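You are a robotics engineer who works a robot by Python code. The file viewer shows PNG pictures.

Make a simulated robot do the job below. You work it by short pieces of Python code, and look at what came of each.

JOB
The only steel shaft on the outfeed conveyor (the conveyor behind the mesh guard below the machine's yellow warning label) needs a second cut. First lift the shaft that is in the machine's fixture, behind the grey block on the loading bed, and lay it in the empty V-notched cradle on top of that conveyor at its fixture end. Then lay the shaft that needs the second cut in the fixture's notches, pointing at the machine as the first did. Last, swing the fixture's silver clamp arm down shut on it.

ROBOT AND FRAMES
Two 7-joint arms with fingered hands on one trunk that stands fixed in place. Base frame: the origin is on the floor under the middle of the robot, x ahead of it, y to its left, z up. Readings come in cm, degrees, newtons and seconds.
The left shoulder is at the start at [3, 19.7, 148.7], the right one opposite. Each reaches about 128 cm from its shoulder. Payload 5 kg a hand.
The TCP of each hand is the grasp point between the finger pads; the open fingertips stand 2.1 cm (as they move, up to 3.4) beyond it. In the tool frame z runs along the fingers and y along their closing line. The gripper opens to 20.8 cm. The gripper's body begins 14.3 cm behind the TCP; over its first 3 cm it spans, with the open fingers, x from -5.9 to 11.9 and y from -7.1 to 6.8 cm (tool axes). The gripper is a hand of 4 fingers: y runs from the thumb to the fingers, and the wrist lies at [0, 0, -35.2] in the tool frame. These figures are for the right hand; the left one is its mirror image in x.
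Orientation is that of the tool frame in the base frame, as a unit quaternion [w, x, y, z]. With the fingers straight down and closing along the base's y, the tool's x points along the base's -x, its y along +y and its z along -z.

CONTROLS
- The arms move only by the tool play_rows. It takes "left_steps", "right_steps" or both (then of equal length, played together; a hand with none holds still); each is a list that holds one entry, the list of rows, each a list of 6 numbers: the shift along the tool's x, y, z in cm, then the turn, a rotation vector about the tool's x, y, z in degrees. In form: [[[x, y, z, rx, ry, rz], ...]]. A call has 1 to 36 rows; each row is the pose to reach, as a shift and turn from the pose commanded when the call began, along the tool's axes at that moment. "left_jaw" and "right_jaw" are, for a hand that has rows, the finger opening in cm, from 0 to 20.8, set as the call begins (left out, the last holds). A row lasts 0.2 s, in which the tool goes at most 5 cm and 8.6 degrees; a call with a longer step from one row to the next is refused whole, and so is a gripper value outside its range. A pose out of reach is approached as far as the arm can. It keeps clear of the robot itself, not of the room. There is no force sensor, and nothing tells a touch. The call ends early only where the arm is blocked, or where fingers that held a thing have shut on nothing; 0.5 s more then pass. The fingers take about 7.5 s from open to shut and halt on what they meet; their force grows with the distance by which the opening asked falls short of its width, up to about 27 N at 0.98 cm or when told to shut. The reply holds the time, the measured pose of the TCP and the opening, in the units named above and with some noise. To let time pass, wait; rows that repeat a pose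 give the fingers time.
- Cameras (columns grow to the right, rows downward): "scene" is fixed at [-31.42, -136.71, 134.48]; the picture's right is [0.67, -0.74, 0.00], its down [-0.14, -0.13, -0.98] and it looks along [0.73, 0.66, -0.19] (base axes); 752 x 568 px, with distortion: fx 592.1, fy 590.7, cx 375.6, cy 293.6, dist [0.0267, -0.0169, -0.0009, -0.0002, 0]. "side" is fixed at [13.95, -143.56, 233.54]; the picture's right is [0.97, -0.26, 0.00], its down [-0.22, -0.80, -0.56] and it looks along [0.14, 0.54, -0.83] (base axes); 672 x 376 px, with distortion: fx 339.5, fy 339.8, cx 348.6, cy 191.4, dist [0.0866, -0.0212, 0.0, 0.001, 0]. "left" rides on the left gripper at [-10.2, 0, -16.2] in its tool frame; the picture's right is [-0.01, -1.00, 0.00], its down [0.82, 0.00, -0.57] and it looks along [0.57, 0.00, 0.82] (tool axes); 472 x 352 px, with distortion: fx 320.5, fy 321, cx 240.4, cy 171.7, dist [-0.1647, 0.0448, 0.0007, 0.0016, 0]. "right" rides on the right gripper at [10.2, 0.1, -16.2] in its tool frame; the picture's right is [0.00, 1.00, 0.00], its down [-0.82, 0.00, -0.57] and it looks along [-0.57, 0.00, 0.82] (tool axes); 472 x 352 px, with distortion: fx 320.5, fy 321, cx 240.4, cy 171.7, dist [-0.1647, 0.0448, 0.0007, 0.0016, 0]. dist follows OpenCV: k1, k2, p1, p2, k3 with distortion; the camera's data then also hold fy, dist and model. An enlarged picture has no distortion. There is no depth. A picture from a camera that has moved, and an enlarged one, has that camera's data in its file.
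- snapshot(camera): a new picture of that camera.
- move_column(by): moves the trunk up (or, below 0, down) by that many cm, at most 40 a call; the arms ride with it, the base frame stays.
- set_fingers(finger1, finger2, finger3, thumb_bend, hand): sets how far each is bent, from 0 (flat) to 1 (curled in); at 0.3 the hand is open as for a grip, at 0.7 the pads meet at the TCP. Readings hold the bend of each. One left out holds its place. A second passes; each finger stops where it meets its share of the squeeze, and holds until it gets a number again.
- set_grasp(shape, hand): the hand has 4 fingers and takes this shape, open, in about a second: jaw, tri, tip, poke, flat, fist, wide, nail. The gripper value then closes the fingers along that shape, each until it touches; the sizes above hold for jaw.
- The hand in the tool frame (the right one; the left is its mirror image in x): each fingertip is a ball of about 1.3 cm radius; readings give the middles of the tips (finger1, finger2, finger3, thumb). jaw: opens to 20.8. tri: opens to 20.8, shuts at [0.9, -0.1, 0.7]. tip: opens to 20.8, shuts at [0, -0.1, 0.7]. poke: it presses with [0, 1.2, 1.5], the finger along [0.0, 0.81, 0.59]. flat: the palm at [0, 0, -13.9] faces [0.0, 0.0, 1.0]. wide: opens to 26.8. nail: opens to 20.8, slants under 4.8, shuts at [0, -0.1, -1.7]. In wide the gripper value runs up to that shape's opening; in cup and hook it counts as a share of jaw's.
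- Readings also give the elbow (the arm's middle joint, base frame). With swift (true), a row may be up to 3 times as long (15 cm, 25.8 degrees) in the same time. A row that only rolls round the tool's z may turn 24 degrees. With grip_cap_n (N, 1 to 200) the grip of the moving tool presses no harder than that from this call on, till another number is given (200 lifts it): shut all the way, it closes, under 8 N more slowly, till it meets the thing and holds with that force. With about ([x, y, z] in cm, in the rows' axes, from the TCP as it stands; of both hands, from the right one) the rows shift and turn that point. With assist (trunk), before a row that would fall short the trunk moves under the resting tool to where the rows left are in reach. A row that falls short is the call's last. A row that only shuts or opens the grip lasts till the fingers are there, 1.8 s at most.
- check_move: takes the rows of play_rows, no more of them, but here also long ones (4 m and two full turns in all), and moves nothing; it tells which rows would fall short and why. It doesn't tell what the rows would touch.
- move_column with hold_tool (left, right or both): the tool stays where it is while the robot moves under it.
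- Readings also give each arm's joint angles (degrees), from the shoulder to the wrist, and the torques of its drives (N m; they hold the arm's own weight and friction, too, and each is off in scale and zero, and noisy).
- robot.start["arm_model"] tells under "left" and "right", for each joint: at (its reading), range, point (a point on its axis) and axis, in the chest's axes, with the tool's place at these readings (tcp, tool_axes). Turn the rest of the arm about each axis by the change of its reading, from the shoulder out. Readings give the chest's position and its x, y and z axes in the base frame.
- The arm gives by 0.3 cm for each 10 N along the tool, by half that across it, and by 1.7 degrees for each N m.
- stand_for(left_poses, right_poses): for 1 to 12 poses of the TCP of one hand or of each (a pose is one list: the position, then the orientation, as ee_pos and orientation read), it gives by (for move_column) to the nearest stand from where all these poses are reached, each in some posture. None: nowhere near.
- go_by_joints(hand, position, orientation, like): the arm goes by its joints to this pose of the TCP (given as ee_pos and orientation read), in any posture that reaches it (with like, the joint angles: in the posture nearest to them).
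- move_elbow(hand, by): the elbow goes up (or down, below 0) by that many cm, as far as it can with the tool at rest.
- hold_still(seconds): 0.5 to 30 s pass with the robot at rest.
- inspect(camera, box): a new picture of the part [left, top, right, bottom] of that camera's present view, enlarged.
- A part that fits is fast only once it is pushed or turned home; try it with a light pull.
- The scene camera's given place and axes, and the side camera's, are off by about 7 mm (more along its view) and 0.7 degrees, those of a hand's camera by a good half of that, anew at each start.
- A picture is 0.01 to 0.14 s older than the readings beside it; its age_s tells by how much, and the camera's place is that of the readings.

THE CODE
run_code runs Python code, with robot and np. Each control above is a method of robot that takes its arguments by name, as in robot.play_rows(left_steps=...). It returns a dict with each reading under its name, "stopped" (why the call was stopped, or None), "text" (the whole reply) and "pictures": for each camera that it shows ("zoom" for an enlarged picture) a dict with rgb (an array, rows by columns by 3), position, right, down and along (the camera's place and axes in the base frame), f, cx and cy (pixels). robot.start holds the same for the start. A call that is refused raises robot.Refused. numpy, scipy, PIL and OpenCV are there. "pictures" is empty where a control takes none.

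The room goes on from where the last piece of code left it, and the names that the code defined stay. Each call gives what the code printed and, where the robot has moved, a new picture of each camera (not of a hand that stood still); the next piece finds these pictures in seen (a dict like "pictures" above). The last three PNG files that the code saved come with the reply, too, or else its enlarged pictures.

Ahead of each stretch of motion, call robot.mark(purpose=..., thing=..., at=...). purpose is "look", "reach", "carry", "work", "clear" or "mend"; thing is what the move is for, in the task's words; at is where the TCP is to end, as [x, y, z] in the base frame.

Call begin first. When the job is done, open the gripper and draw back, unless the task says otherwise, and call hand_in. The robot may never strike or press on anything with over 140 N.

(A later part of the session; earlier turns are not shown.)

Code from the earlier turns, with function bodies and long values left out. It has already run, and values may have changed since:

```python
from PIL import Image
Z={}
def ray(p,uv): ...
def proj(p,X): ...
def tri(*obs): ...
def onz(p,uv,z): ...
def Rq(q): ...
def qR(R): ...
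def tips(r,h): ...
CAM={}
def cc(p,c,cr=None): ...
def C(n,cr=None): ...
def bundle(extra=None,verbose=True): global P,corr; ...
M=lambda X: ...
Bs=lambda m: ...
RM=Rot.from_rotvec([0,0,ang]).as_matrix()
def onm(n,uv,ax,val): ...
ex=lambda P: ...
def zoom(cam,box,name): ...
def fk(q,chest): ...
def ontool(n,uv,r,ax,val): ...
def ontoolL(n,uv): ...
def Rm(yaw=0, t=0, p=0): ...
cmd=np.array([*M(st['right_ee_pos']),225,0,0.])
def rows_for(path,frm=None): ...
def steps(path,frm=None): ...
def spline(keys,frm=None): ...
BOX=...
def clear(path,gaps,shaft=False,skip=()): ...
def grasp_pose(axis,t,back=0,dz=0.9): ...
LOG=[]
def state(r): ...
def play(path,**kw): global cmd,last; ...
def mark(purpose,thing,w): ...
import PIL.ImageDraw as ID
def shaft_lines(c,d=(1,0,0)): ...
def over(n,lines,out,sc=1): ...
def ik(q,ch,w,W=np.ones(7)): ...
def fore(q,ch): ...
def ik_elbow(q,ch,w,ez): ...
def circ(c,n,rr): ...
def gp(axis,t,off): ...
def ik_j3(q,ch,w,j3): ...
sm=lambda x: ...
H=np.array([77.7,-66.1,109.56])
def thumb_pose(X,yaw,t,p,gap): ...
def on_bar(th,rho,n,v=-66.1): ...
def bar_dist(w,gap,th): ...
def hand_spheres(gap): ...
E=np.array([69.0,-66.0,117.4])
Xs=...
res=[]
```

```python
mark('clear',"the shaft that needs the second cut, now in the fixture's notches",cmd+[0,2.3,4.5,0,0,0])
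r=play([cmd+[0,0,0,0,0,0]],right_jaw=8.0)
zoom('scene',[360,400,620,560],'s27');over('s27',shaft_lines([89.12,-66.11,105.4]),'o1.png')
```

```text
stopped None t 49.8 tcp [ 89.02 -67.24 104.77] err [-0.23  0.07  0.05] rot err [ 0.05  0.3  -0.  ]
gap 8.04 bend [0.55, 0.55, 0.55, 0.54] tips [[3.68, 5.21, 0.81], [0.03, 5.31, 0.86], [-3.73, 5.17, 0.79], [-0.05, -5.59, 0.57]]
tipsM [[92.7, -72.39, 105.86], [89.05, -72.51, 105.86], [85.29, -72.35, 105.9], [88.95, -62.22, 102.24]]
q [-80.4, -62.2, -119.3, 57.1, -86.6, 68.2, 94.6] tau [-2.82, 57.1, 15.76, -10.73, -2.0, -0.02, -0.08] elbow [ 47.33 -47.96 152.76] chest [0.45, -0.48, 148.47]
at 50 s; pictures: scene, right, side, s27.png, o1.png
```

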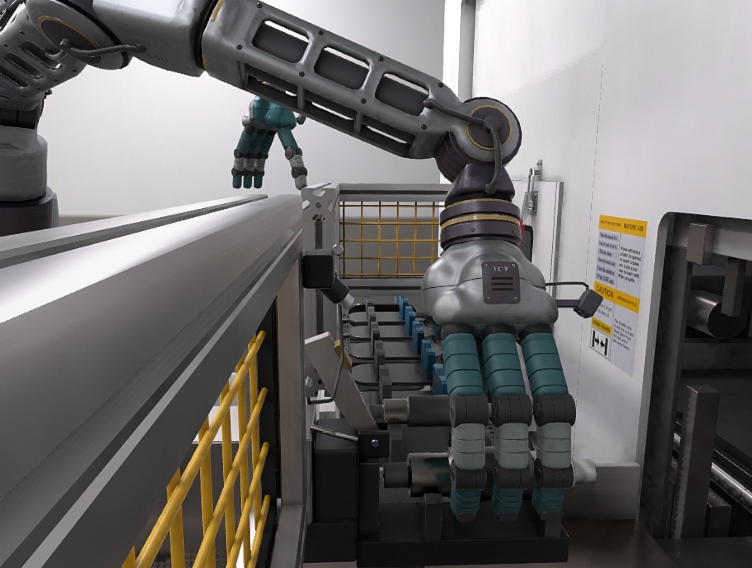

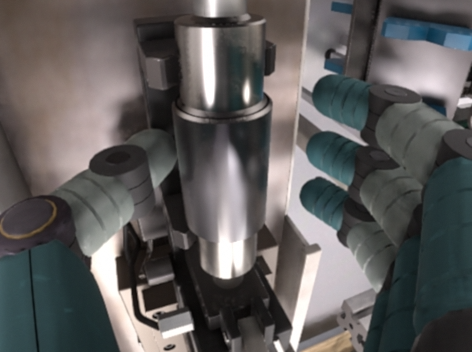

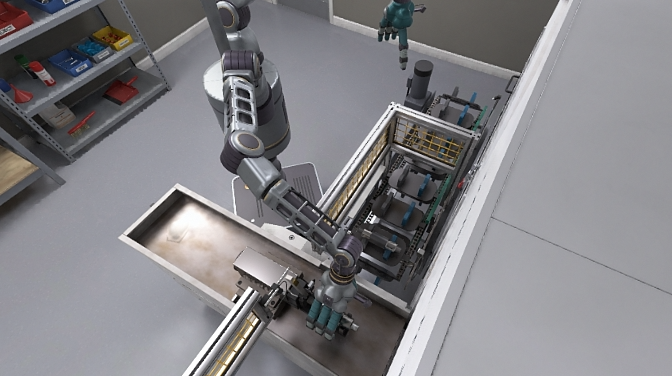

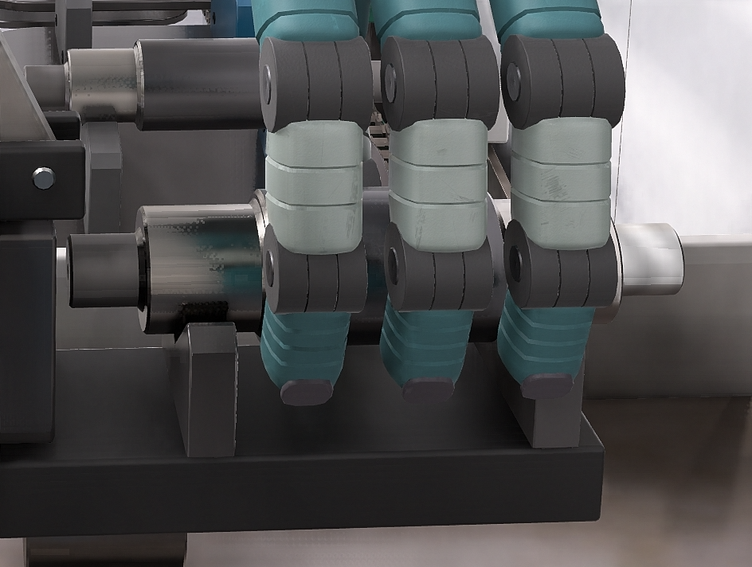

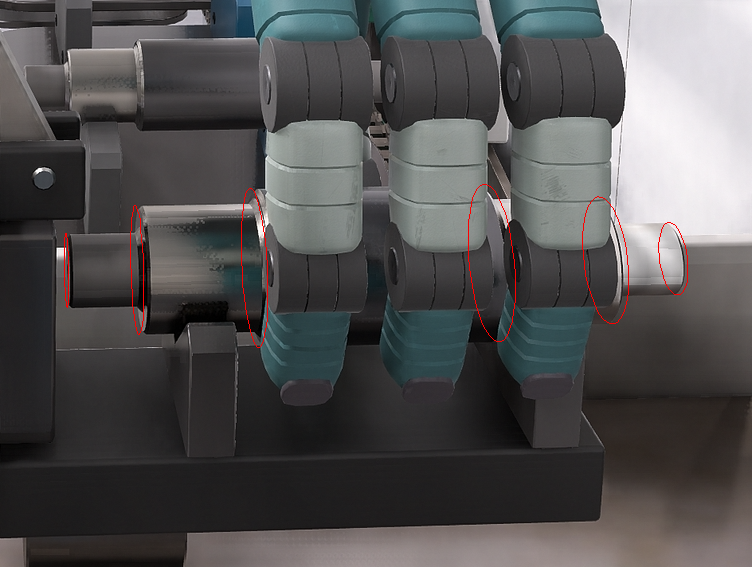

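```python
cmd[:3]+=[-0.18,0.05,0.03]
G=15;E=np.array([68.6,-66.0,117.4]);O=(55,35,14)
stage=thumb_pose(E+[9.5,2.7,4.6],*O,G);print(stage)
p1=spline([(4,cmd+[0,2.3,4.3,0,0,0]),(9,[88.6,-65.5,116.5,20,26,4]),(16,stage)])
gaps=[min(G,8+.5*(i+1)) for i in range(16)]
print(steps(p1),clear(p1,gaps))
def shaft_d(w,g):
    Hs=hand_spheres(g);X=Hs[:,:3]@Rm(*w[3:]).T+w[:3];return round(float((np.hypot(X[:,1]+66.1,X[:,2]-105.4)-2.6-Hs[:,3]).min()),1)
print([shaft_d(w,g) for w,g in zip(p1,gaps)])
p2=spline([(3,thumb_pose(E+[4.5,2.7,4.7],*O,G)),(5,thumb_pose(E+[1.3,2.4,4.1],*O,G)),(7,thumb_pose(E+[.1,1.2,2.0],*O,G)),(9,thumb_pose(E,*O,G))],stage)
print(clear(p2,G),[bar_dist(w,G,117)[0] for w in p2])
arc=np.array([thumb_pose(on_bar(th,9.2+.9*th/117,2.85,-66.05),55,35-8*sm((85-th)/85),14*sm(th/95),G) for th in np.linspace(117,0,10)])
print(clear(arc,G))
ck=robot.check_move(right_steps=[rows_for(np.vstack([p1,p2,arc]))])['text'];print(ck)
c=clear(p1,gaps)
if ck.startswith('every row') and min(v[0] for v in c.values())>1.2:
    mark('reach',"the fixture's silver clamp arm",p2[-1])
    r=play(p1,right_jaw=G)
    zoom('scene',[270,130,570,400],'s28');zoom('side',[255,215,385,335],'d18')
```

```text
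[ 86.13 -67.21 123.57  55.    35.    14.  ]
(array([0.57, 1.35, 1.61, 1.42, 1.37, 1.56, 1.62, 1.56, 1.37, 1.32, 1.44, 1.45, 1.34, 1.11, 0.76, 0.28]), array([0.  , 0.  , 0.  , 0.  , 1.52, 3.95, 5.43, 5.98, 5.59, 6.03, 7.41, 7.97, 7.7 , 6.57, 4.58, 1.72])) {'guard': (8.1, 13), 'far': (58.2, 15), 'near': (12.1, 0), 'rod': (4.9, 15), 'sensor': (7.0, 15), 'cable': (5.1, 15), 'wall': (7.2, 7), 'clampA': (2.3, 15), 'clampB': (4.4, 11), 'block': (8.9, 12), 'block2': (7.3, 11), 'rim': (9.7, 0)}
[1.3, 1.8, 2.3, 3.1, 3.5, 4.1, 4.8, 5.5, 6.3, 7.1, 8.0, 9.2, 10.4, 11.6, 12.5, 12.7]
{'guard': (2.3, 6), 'far': (58.2, 0), 'near': (9.1, 8), 'rod': (2.7, 2), 'sensor': (4.3, 8), 'cable': (3.8, 8), 'wall': (12.3, 0), 'clampA': (-0.0, 8), 'clampB': (4.2, 8), 'block': (3.1, 8), 'block2': (5.2, 8), 'rim': (23.0, 8)} [2.95, 1.68, 1.49, 1.91, 2.02, 1.61, 1.28, 1.07, 0.63]
{'guard': (4.3, 0), 'far': (59.7, 0), 'near': (9.1, 0), 'rod': (1.8, 1), 'sensor': (5.4, 3), 'cable': (2.1, 1), 'wall': (4.5, 9), 'clampA': (-1.4, 0), 'clampB': (2.7, 0), 'block': (2.9, 0), 'block2': (4.9, 0), 'rim': (19.6, 9)}
every row is in reach
right fingertips at the last pose, as now bent (base frame): [[21.3, -121.3, 114.5], [17.8, -121.8, 115.8], [14.4, -122.1, 117.2], [15.6, -111.5, 113.2]]
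stopped None t 53.5 tcp [ 86.39 -67.32 123.59] err [ 0.25 -0.12  0.02] rot err [0.12 0.11 0.19]
gap 14.72 bend [0.41, 0.41, 0.41, 0.42] tips [[3.68, 8.73, 0.84], [-0.04, 8.72, 0.94], [-3.75, 8.73, 0.92], [-0.07, -8.95, 0.65]]
tipsM [[95.49, -69.4, 121.77], [93.82, -71.96, 123.9], [92.21, -74.46, 126.12], [78.39, -63.56, 122.05]]
q [-86.7, -50.7, -122.8, 58.7, -89.7, 87.9, 36.1] tau [-5.26, 57.42, 12.6, -13.41, -3.14, 1.2, 0.02] elbow [ 49.32 -43.32 162.15] chest [0.49, -0.49, 148.46]
at 53 s; pictures: scene, right, side, s28.png, d18.png
```

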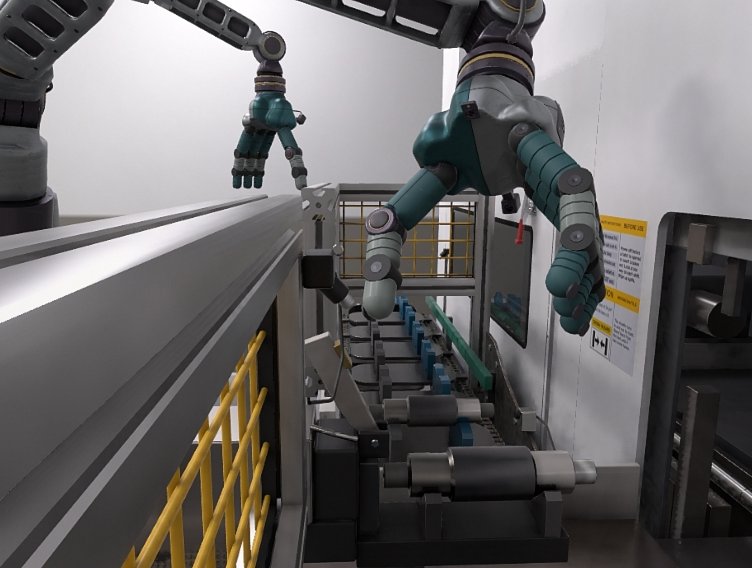

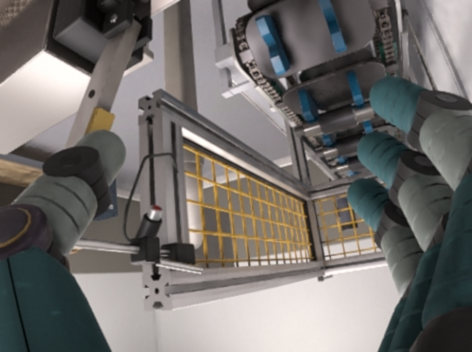

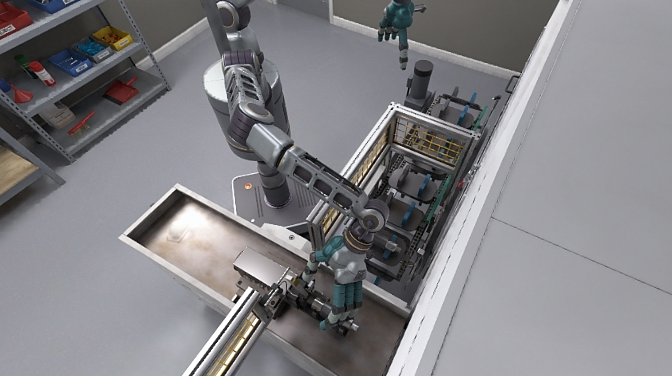

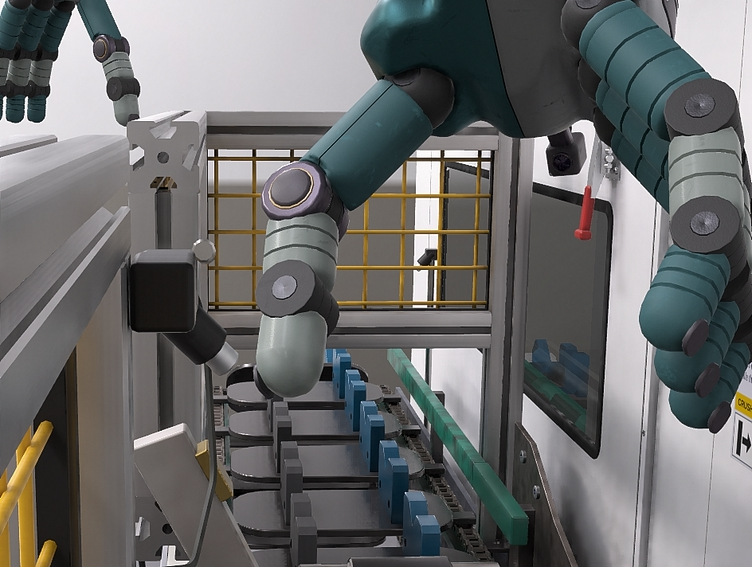

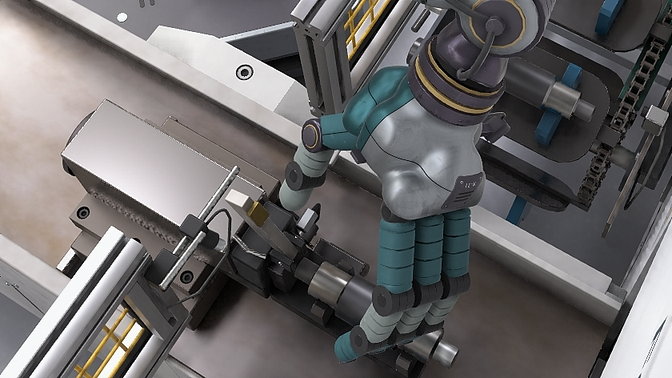

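```python
zoom('right',[40,90,240,320],'r11')
Rn=RM.T@Rq(r['right_orientation']);pn=M(r['right_ee_pos'])
def over_s(n,out,sh=(0,0,0),sc=1):
    im=Image.fromarray(Z[n]['rgb']);im=im.resize((im.width*sc,im.height*sc),Image.BICUBIC);dr=ID.Draw(im);c=C(n);Hs=hand_spheres(14.8);X=Bs(Hs[:,:3]@Rn.T+pn+sh)
    if CAM[n]!='right':
      for x,rr,uv in zip(X,Hs[:,3],proj(c,X)):
        q=rr*c['f']/((x-c['position'])@c['along']);dr.ellipse([uv[0]-q,uv[1]-q,uv[0]+q,uv[1]+q],outline=(255,0,0))
    for k in('rod','sensor','guard'):
        lo,hi=map(np.array,BOX[k])
        for ax in range(3):
            for a in(0,1):
                for b in(0,1):
                    p=lo.astype(float).copy();o=[i for i in range(3) if i!=ax];p[o[0]]=(lo,hi)[a][o[0]];p[o[1]]=(lo,hi)[b][o[1]];p2_=p.copy();p2_[ax]=hi[ax]
                    if not(k=='guard' and CAM[n]=='right'): dr.line([tuple(u*sc) for u in proj(c,Bs([p,p2_]))],fill=(0,255,0))
    im.save(out)
over_s('s28','o1.png');over_s('d18','o2.png');over_s('r11','o3.png',sc=2)
```

```text
at 53 s; pictures: o1.png, o2.png, o3.png
```

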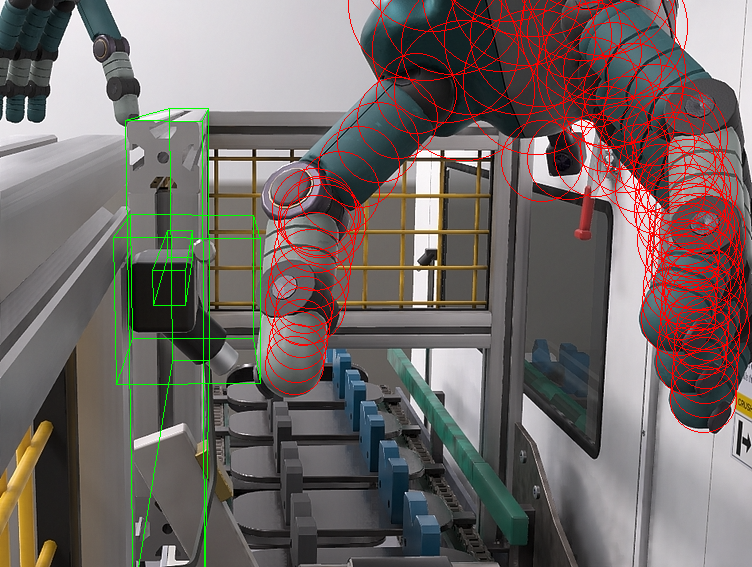

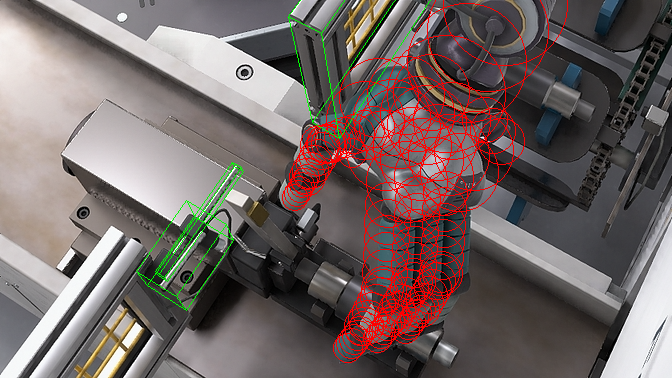

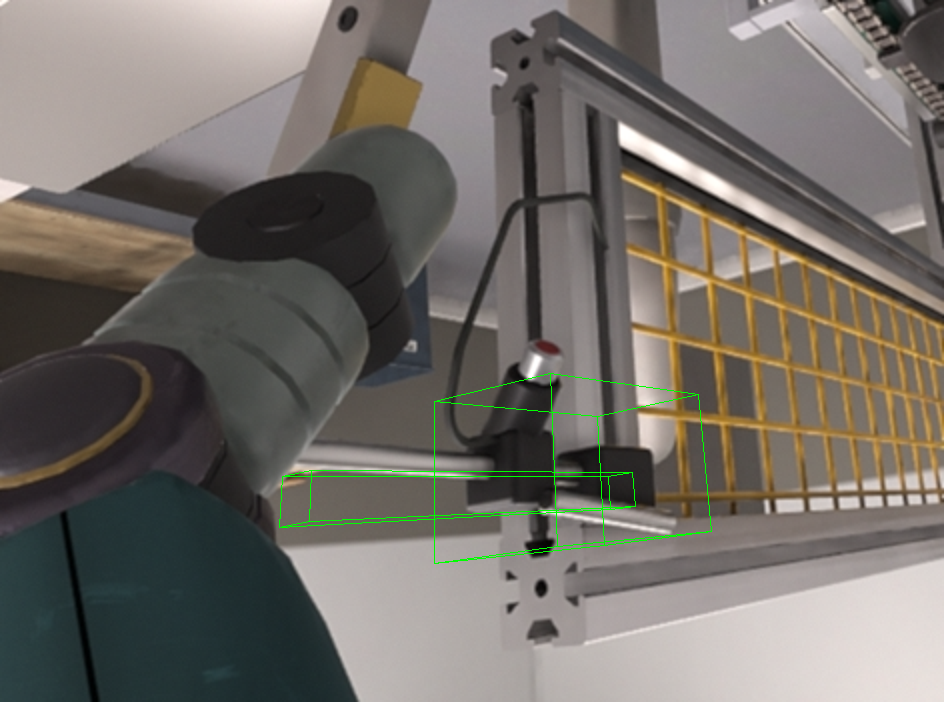

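```python
print(onm('r11',(190,228),0,73.0),onm('d5',(290,63),2,127.0))
BOX['rod']=([72.4,-78,126.4],[73.6,-65.0,127.9]);BOX['sensor'][0][2]=123.8
cmd[:3]+=[0.18,-0.1,0.02]
E=np.array([68.5,-65.95,117.3])
p2=spline([(3,thumb_pose(E+[4.6,2.7,4.8],*O,G)),(5,thumb_pose(E+[1.3,2.4,4.2],*O,G)),(7,thumb_pose(E+[.1,1.2,2.0],*O,G)),(9,thumb_pose(E,*O,G))])
c=clear(p2,G);print(c,[bar_dist(w,G,117)[0] for w in p2])
arc=np.array([thumb_pose(on_bar(th,9.2+.9*th/117,2.9,-65.95),*O,G) for th in np.linspace(117,70,14)]);print(clear(arc,G))
if min(c[k][0] for k in('rod','guard','sensor'))>1.8:
    r=play(p2)
    zoom('scene',[270,170,510,440],'s29');zoom('side',[255,225,355,315],'d19')
```

```text
[ 73.   -67.79 126.78] [ 72.98 -65.15 127.  ]
{'guard': (2.1, 6), 'far': (58.2, 2), 'near': (9.0, 8), 'rod': (2.1, 2), 'sensor': (4.2, 8), 'cable': (3.7, 8), 'wall': (12.2, 0), 'clampA': (0.1, 8), 'clampB': (4.2, 8), 'block': (2.9, 8), 'block2': (5.1, 8), 'rim': (22.9, 8)} [3.05, 1.72, 1.53, 1.97, 2.09, 1.68, 1.37, 1.17, 0.7]
{'guard': (4.3, 0), 'far': (59.6, 0), 'near': (9.2, 2), 'rod': (1.4, 4), 'sensor': (5.1, 10), 'cable': (2.2, 10), 'wall': (11.2, 13), 'clampA': (-1.4, 1), 'clampB': (2.7, 0), 'block': (2.9, 0), 'block2': (4.9, 0), 'rim': (22.9, 0)}
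stopped None t 55.7 tcp [ 76.52 -69.72 118.78] err [-0.01  0.14 -0.09] rot err [-0.03  0.31  0.04]
gap 14.72 bend [0.41, 0.41, 0.41, 0.42] tips [[3.68, 8.73, 0.84], [-0.04, 8.72, 0.94], [-3.75, 8.73, 0.92], [-0.07, -8.95, 0.65]]
tipsM [[85.61, -71.83, 116.93], [83.95, -74.38, 119.07], [82.33, -76.86, 121.31], [68.53, -65.94, 117.26]]
q [-73.8, -46.2, -122.4, 78.3, -89.0, 79.8, 45.1] tau [-1.52, 52.77, 15.27, -12.74, -2.89, 1.43, 0.04] elbow [ 42.79 -47.78 165.83] chest [0.43, -0.46, 148.5]
at 56 s; pictures: scene, right, side, s29.png, d19.png
```

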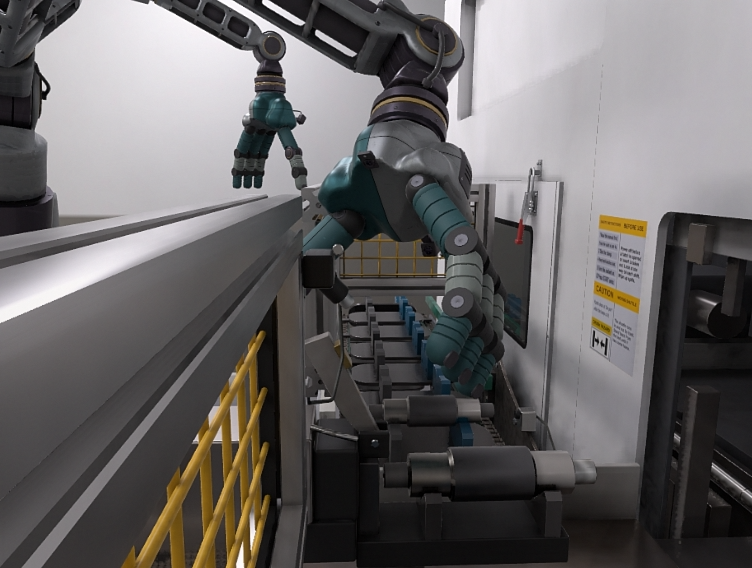

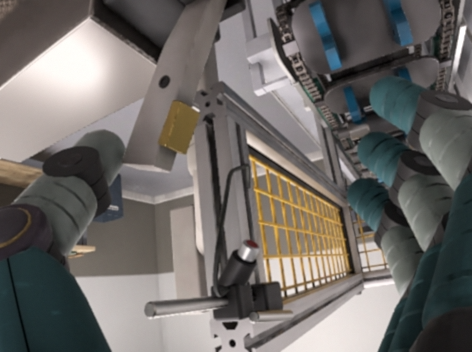

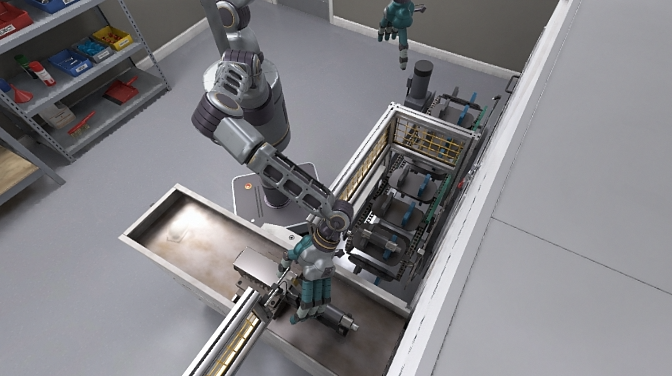

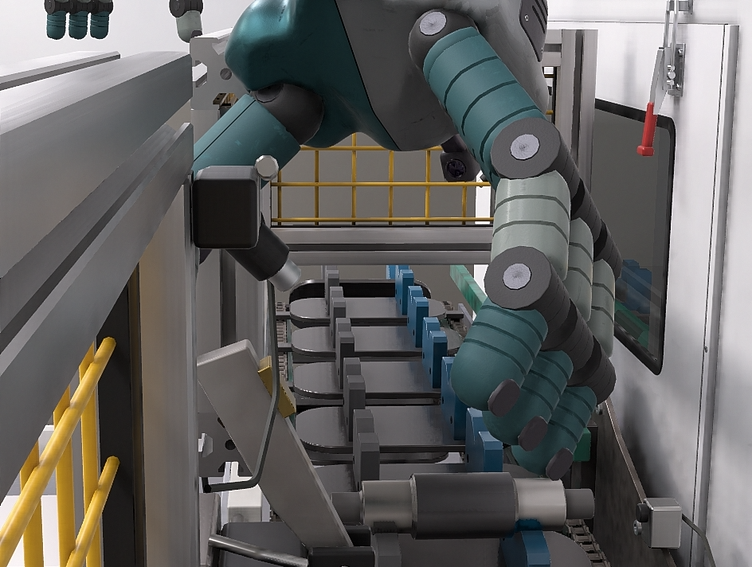

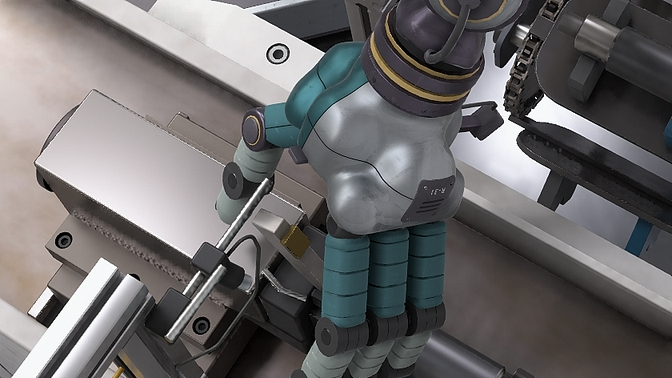

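```python
Z['rE']=seen['right'];CAM['rE']='right'
e=tri((C('rE'),(149,310)),(C('d5'),(290,63)));print('rod end',M(e[0]),e[1])
def arc_pose(th,n=2.9):
    t=35+3*sm((117-th)/14)-11*sm((80-th)/80)
    return thumb_pose(on_bar(th,9.0+1.0*th/117,n,-66.0),55,t,14*sm(th/95),G)
ths=[115,111,106,101,95,89,83,76,69,62,55,48,41,34,27,21,15,11,8]
p3=np.array([cmd+(arc_pose(117)-cmd)*.25,cmd+(arc_pose(117)-cmd)*.7]+[arc_pose(a) for a in ths])
c=clear(p3,G);print(c,steps(p3),[bar_dist(w,G,a) for w,a in zip(p3[2:],ths)])
ck=robot.check_move(right_steps=[rows_for(p3)])['text'];print(ck)
if ck.startswith('every row') and M(e[0])[1]<-64.6 and c['rod'][0]>1.4:
    mark('work',"the fixture's silver clamp arm, down shut on the shaft",arc_pose(0))
    r=play(p3)
    zoom('scene',[330,360,610,560],'s30');zoom('side',[275,265,375,345],'d20')
```

```text
rod end [ 72.87 -65.06 126.76] [0.04, 0.04]
{'guard': (3.1, 0), 'far': (58.1, 5), 'near': (9.2, 5), 'rod': (1.8, 5), 'sensor': (4.7, 0), 'cable': (2.1, 6), 'wall': (5.1, 20), 'clampA': (-1.4, 2), 'clampB': (2.7, 2), 'block': (2.8, 1), 'block2': (4.8, 1), 'rim': (20.4, 20)} (array([0.52, 0.94, 0.92, 0.77, 0.97, 0.9 , 1.06, 1.06, 1.05, 1.2 , 1.16, 1.13, 1.1 , 1.08, 1.06, 1.06, 1.07, 0.92, 0.93, 0.63, 0.48]), array([0.  , 0.  , 0.17, 1.01, 1.47, 0.35, 0.  , 0.16, 0.45, 0.85, 1.22, 1.57, 1.85, 2.02, 2.09, 2.06, 1.91, 1.44, 1.18, 0.61, 0.35])) [(-0.74, [0.0, -9.0, -1.3]), (-0.65, [0.0, -9.0, -1.3]), (-0.52, [0.0, -9.0, -1.3]), (-0.42, [0.0, -9.0, -1.3]), (-0.3, [0.0, -9.0, -1.3]), (-0.17, [0.0, -9.0, -0.7]), (-0.05, [0.0, -9.0, -0.7]), (0.05, [0.0, -9.0, 0.6]), (0.05, [0.0, -9.0, 0.6]), (0.05, [0.0, -9.0, 0.6]), (0.05, [0.0, -9.0, 0.6]), (0.05, [0.0, -9.0, 0.6]), (0.05, [0.0, -9.0, 0.6]), (0.05, [0.0, -9.0, 0.6]), (0.05, [0.0, -9.0, 0.6]), (0.05, [0.0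, -9.0, 0.6]), (0.05, [0.0, -9.0, 0.6]), (0.05, [0.0, -9.0, 0.6]), (0.05, [0.0, -9.0, 0.6])]
every row is in reach
right fingertips at the last pose, as now bent (base frame): [[21.6, -124.0, 116.5], [18.2, -124.4, 117.9], [14.8, -124.8, 119.3], [14.4, -107.6, 113.6]]
stopped None t 60.3 tcp [ 93.76 -70.34 116.39] err [ 0.05  0.   -0.18] rot err [-0.14  0.13  0.05]
gap 14.93 bend [0.41, 0.41, 0.41, 0.41] tips [[3.68, 8.73, 0.84], [-0.04, 8.72, 0.94], [-3.75, 8.73, 0.92], [-0.07, -8.95, 0.65]]
tipsM [[103.02, -72.48, 116.5], [100.89, -75.23, 117.83], [98.78, -77.92, 119.26], [86.36, -66.14, 113.53]]
q [-86.8, -58.5, -119.1, 46.5, -88.6, 75.2, 33.9] tau [-3.94, 61.91, 13.25, -12.52, -2.62, -0.36, -0.15] elbow [ 50.55 -44.09 156.19] chest [0.48, -0.51, 148.5]
at 60 s; pictures: scene, right, side, s30.png, d20.png
```

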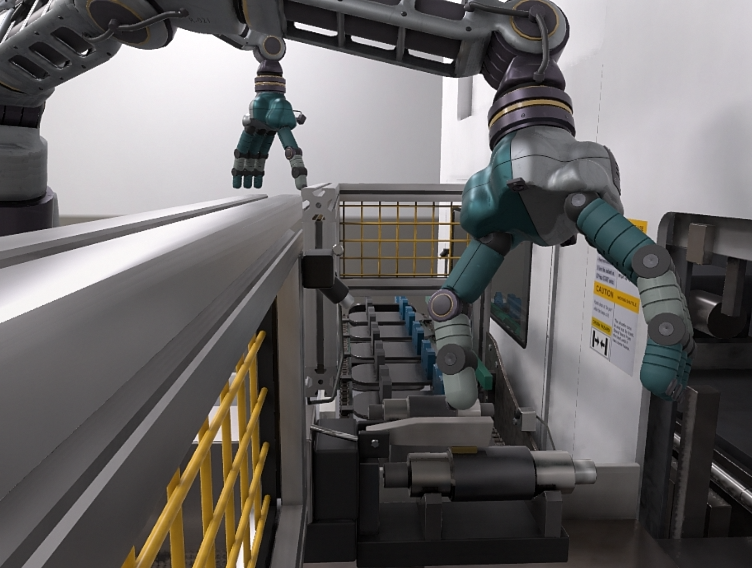

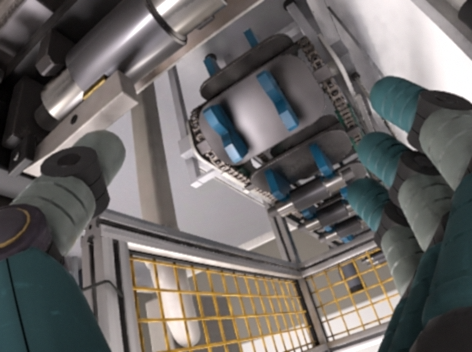

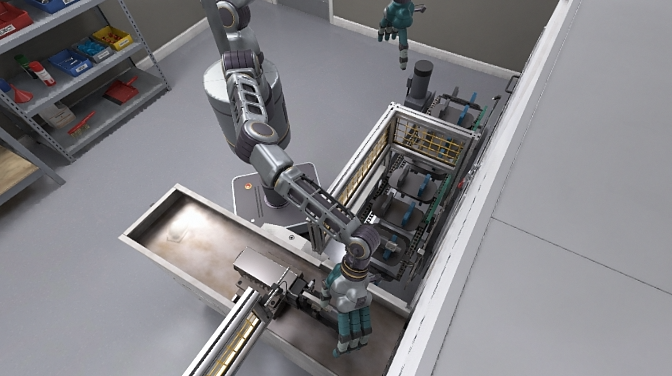

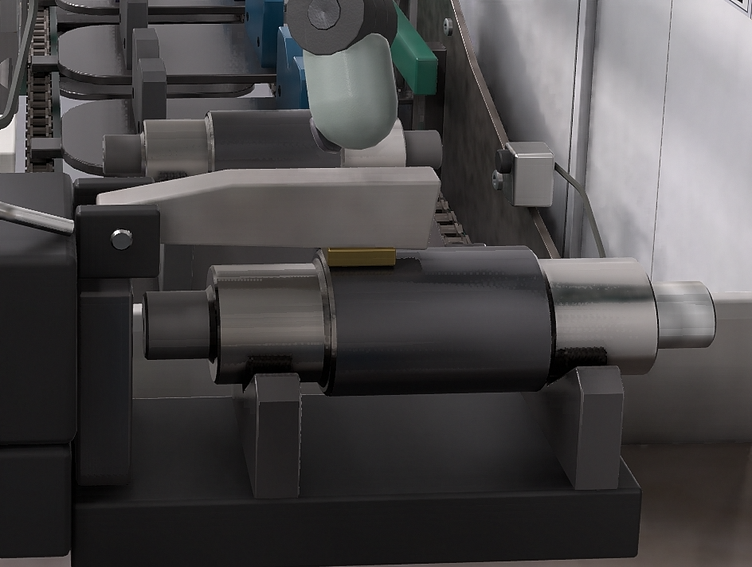

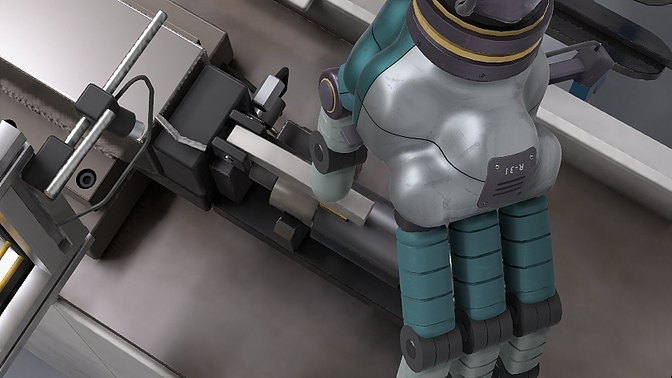

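```python
print('pad bottom',onm('s30',(329,266),1,-66.75),onm('s30',(395,265),1,-66.75),'bar bottom',onm('s30',(165,245),1,-66.75),onm('s30',(425,248),1,-66.75),'top',onm('s30',(235,184),1,-66.75),onm('s30',(438,182),1,-66.75))
zoom('scene',[420,405,520,480],'s31');zoom('right',[40,40,160,140],'r12');zoom('right',[260,150,380,240],'r13')
```

```text
pad bottom [ 85.28 -66.75 107.91] [ 87.69 -66.75 107.9 ] bar bottom [ 79.34 -66.75 108.83] [ 88.76 -66.75 108.54] top [ 81.81 -66.75 111.11] [ 89.11 -66.75 111.07]
at 60 s; pictures: s31.png, r12.png, r13.png
```

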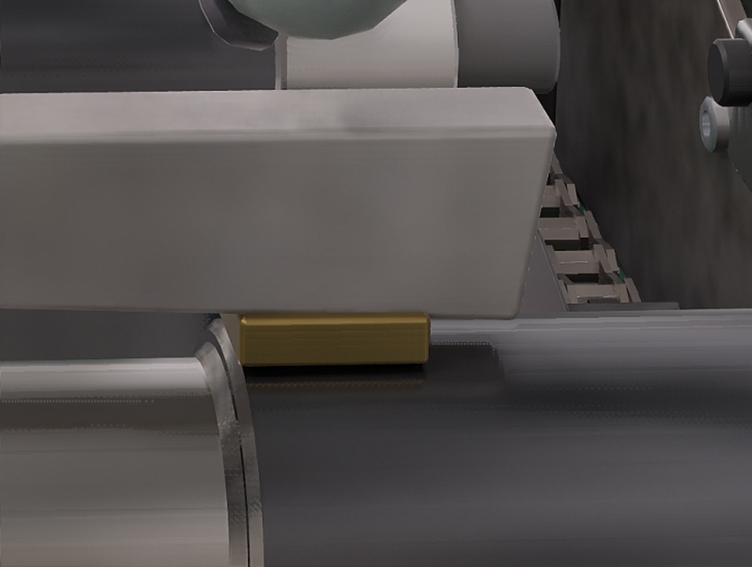

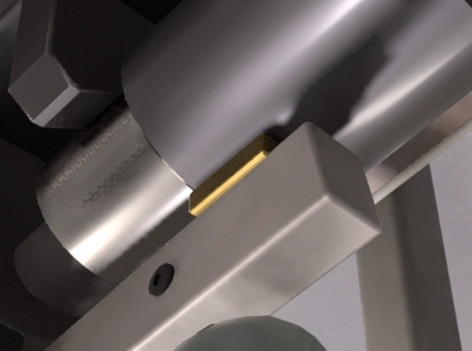

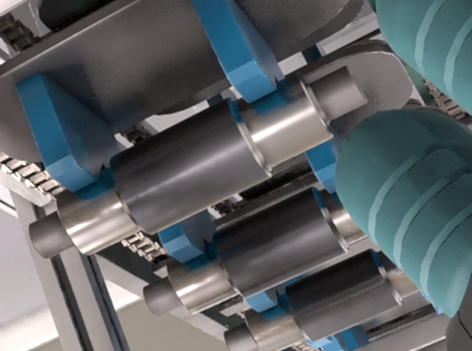

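```python
end=np.array([89,-62,141,55,15,0.])
p4=spline([(4,cmd+[-.5,1.8,7,0,-1,0]),(12,end)])
c=clear(p4,G);print(c,steps(p4)[0])
ck=robot.check_move(right_steps=[rows_for(p4)])['text'];print(ck)
if ck.startswith('every row'):
    mark('clear',"the fixture's silver clamp arm",end)
    r=play(p4)
    zoom('scene',[290,320,630,568],'s32');zoom('side',[265,185,445,345],'d21');zoom('side',[345,205,425,275],'d22')
```

```text
{'guard': (10.7, 10), 'far': (62.5, 7), 'near': (16.4, 0), 'rod': (10.0, 6), 'sensor': (10.6, 4), 'cable': (9.1, 0), 'wall': (5.2, 0), 'clampA': (8.5, 1), 'clampB': (6.2, 0), 'block': (13.0, 0), 'block2': (9.4, 0), 'rim': (20.8, 0)} [0.76 1.86 2.37 2.26 2.35 2.88 3.15 3.16 2.92 2.41 1.64 0.6 ]
every row is in reach
right fingertips at the last pose, as now bent (base frame): [[24.1, -114.7, 140.6], [20.6, -115.3, 141.3], [17.0, -115.9, 142.1], [17.3, -98.0, 139.0]]
stopped None t 63.3 tcp [ 88.95 -62.01 141.01] err [-0.05 -0.01  0.01] rot err [ 0.01 -0.16  0.09]
gap 14.93 bend [0.41, 0.41, 0.41, 0.41] tips [[3.68, 8.73, 0.84], [-0.04, 8.72, 0.94], [-3.75, 8.73, 0.92], [-0.07, -8.95, 0.65]]
tipsM [[98.22, -64.14, 140.74], [96.08, -67.11, 141.42], [93.96, -70.05, 142.22], [81.58, -57.29, 139.05]]
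q [-79.3, -42.2, -105.6, 49.7, -71.4, 92.0, 27.1] tau [-4.13, 54.16, 13.96, -12.21, -1.44, -0.48, -0.13] elbow [ 45.1  -43.61 169.75] chest [0.45, -0.46, 148.5]
at 63 s; pictures: scene, right, side, s32.png, d21.png, d22.png
```

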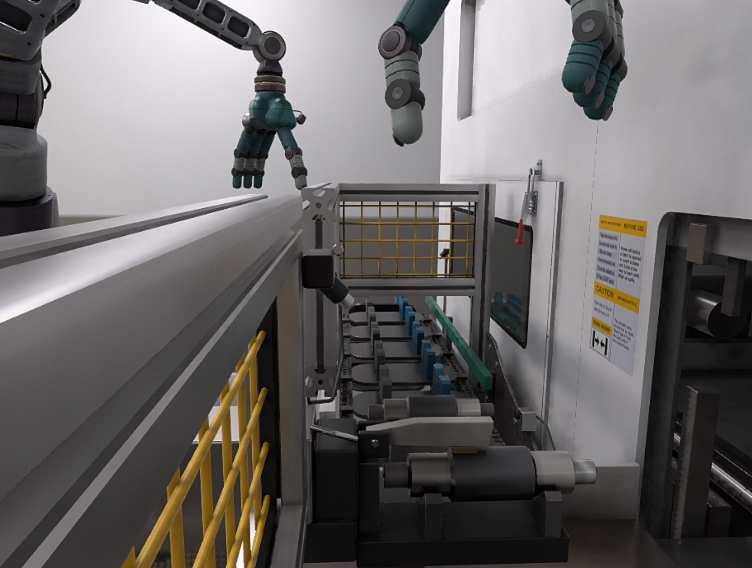

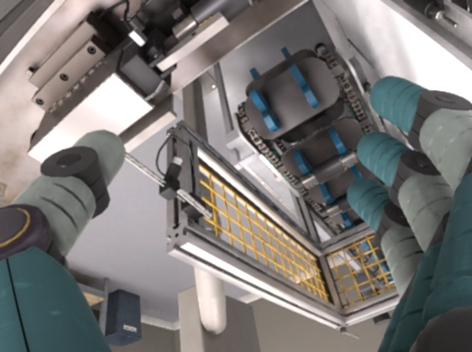

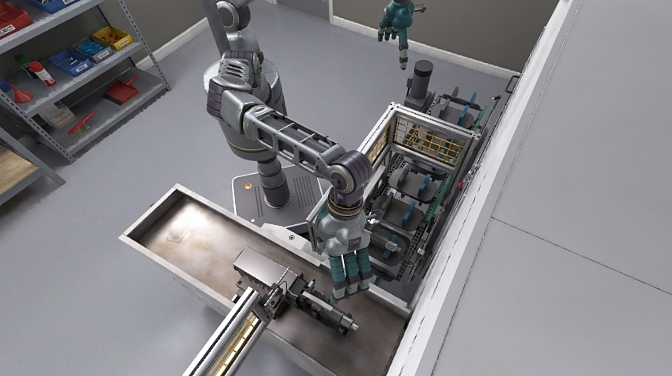

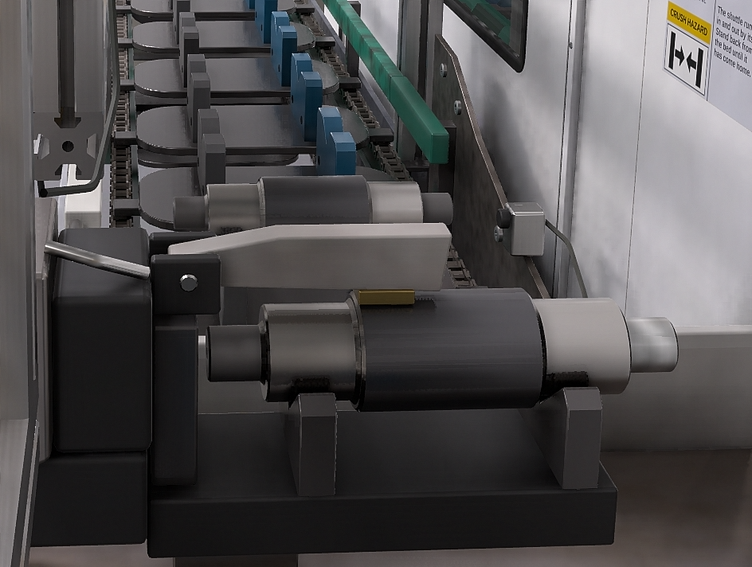

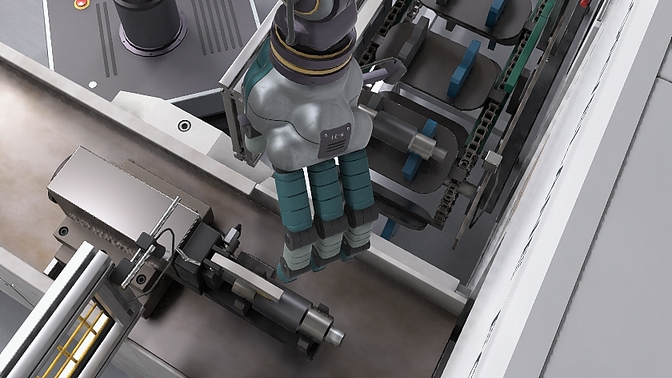

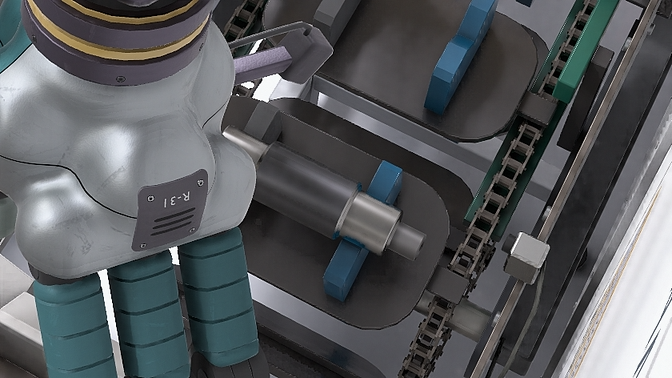

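Request:
hand_in()

```text
Handed in.
```

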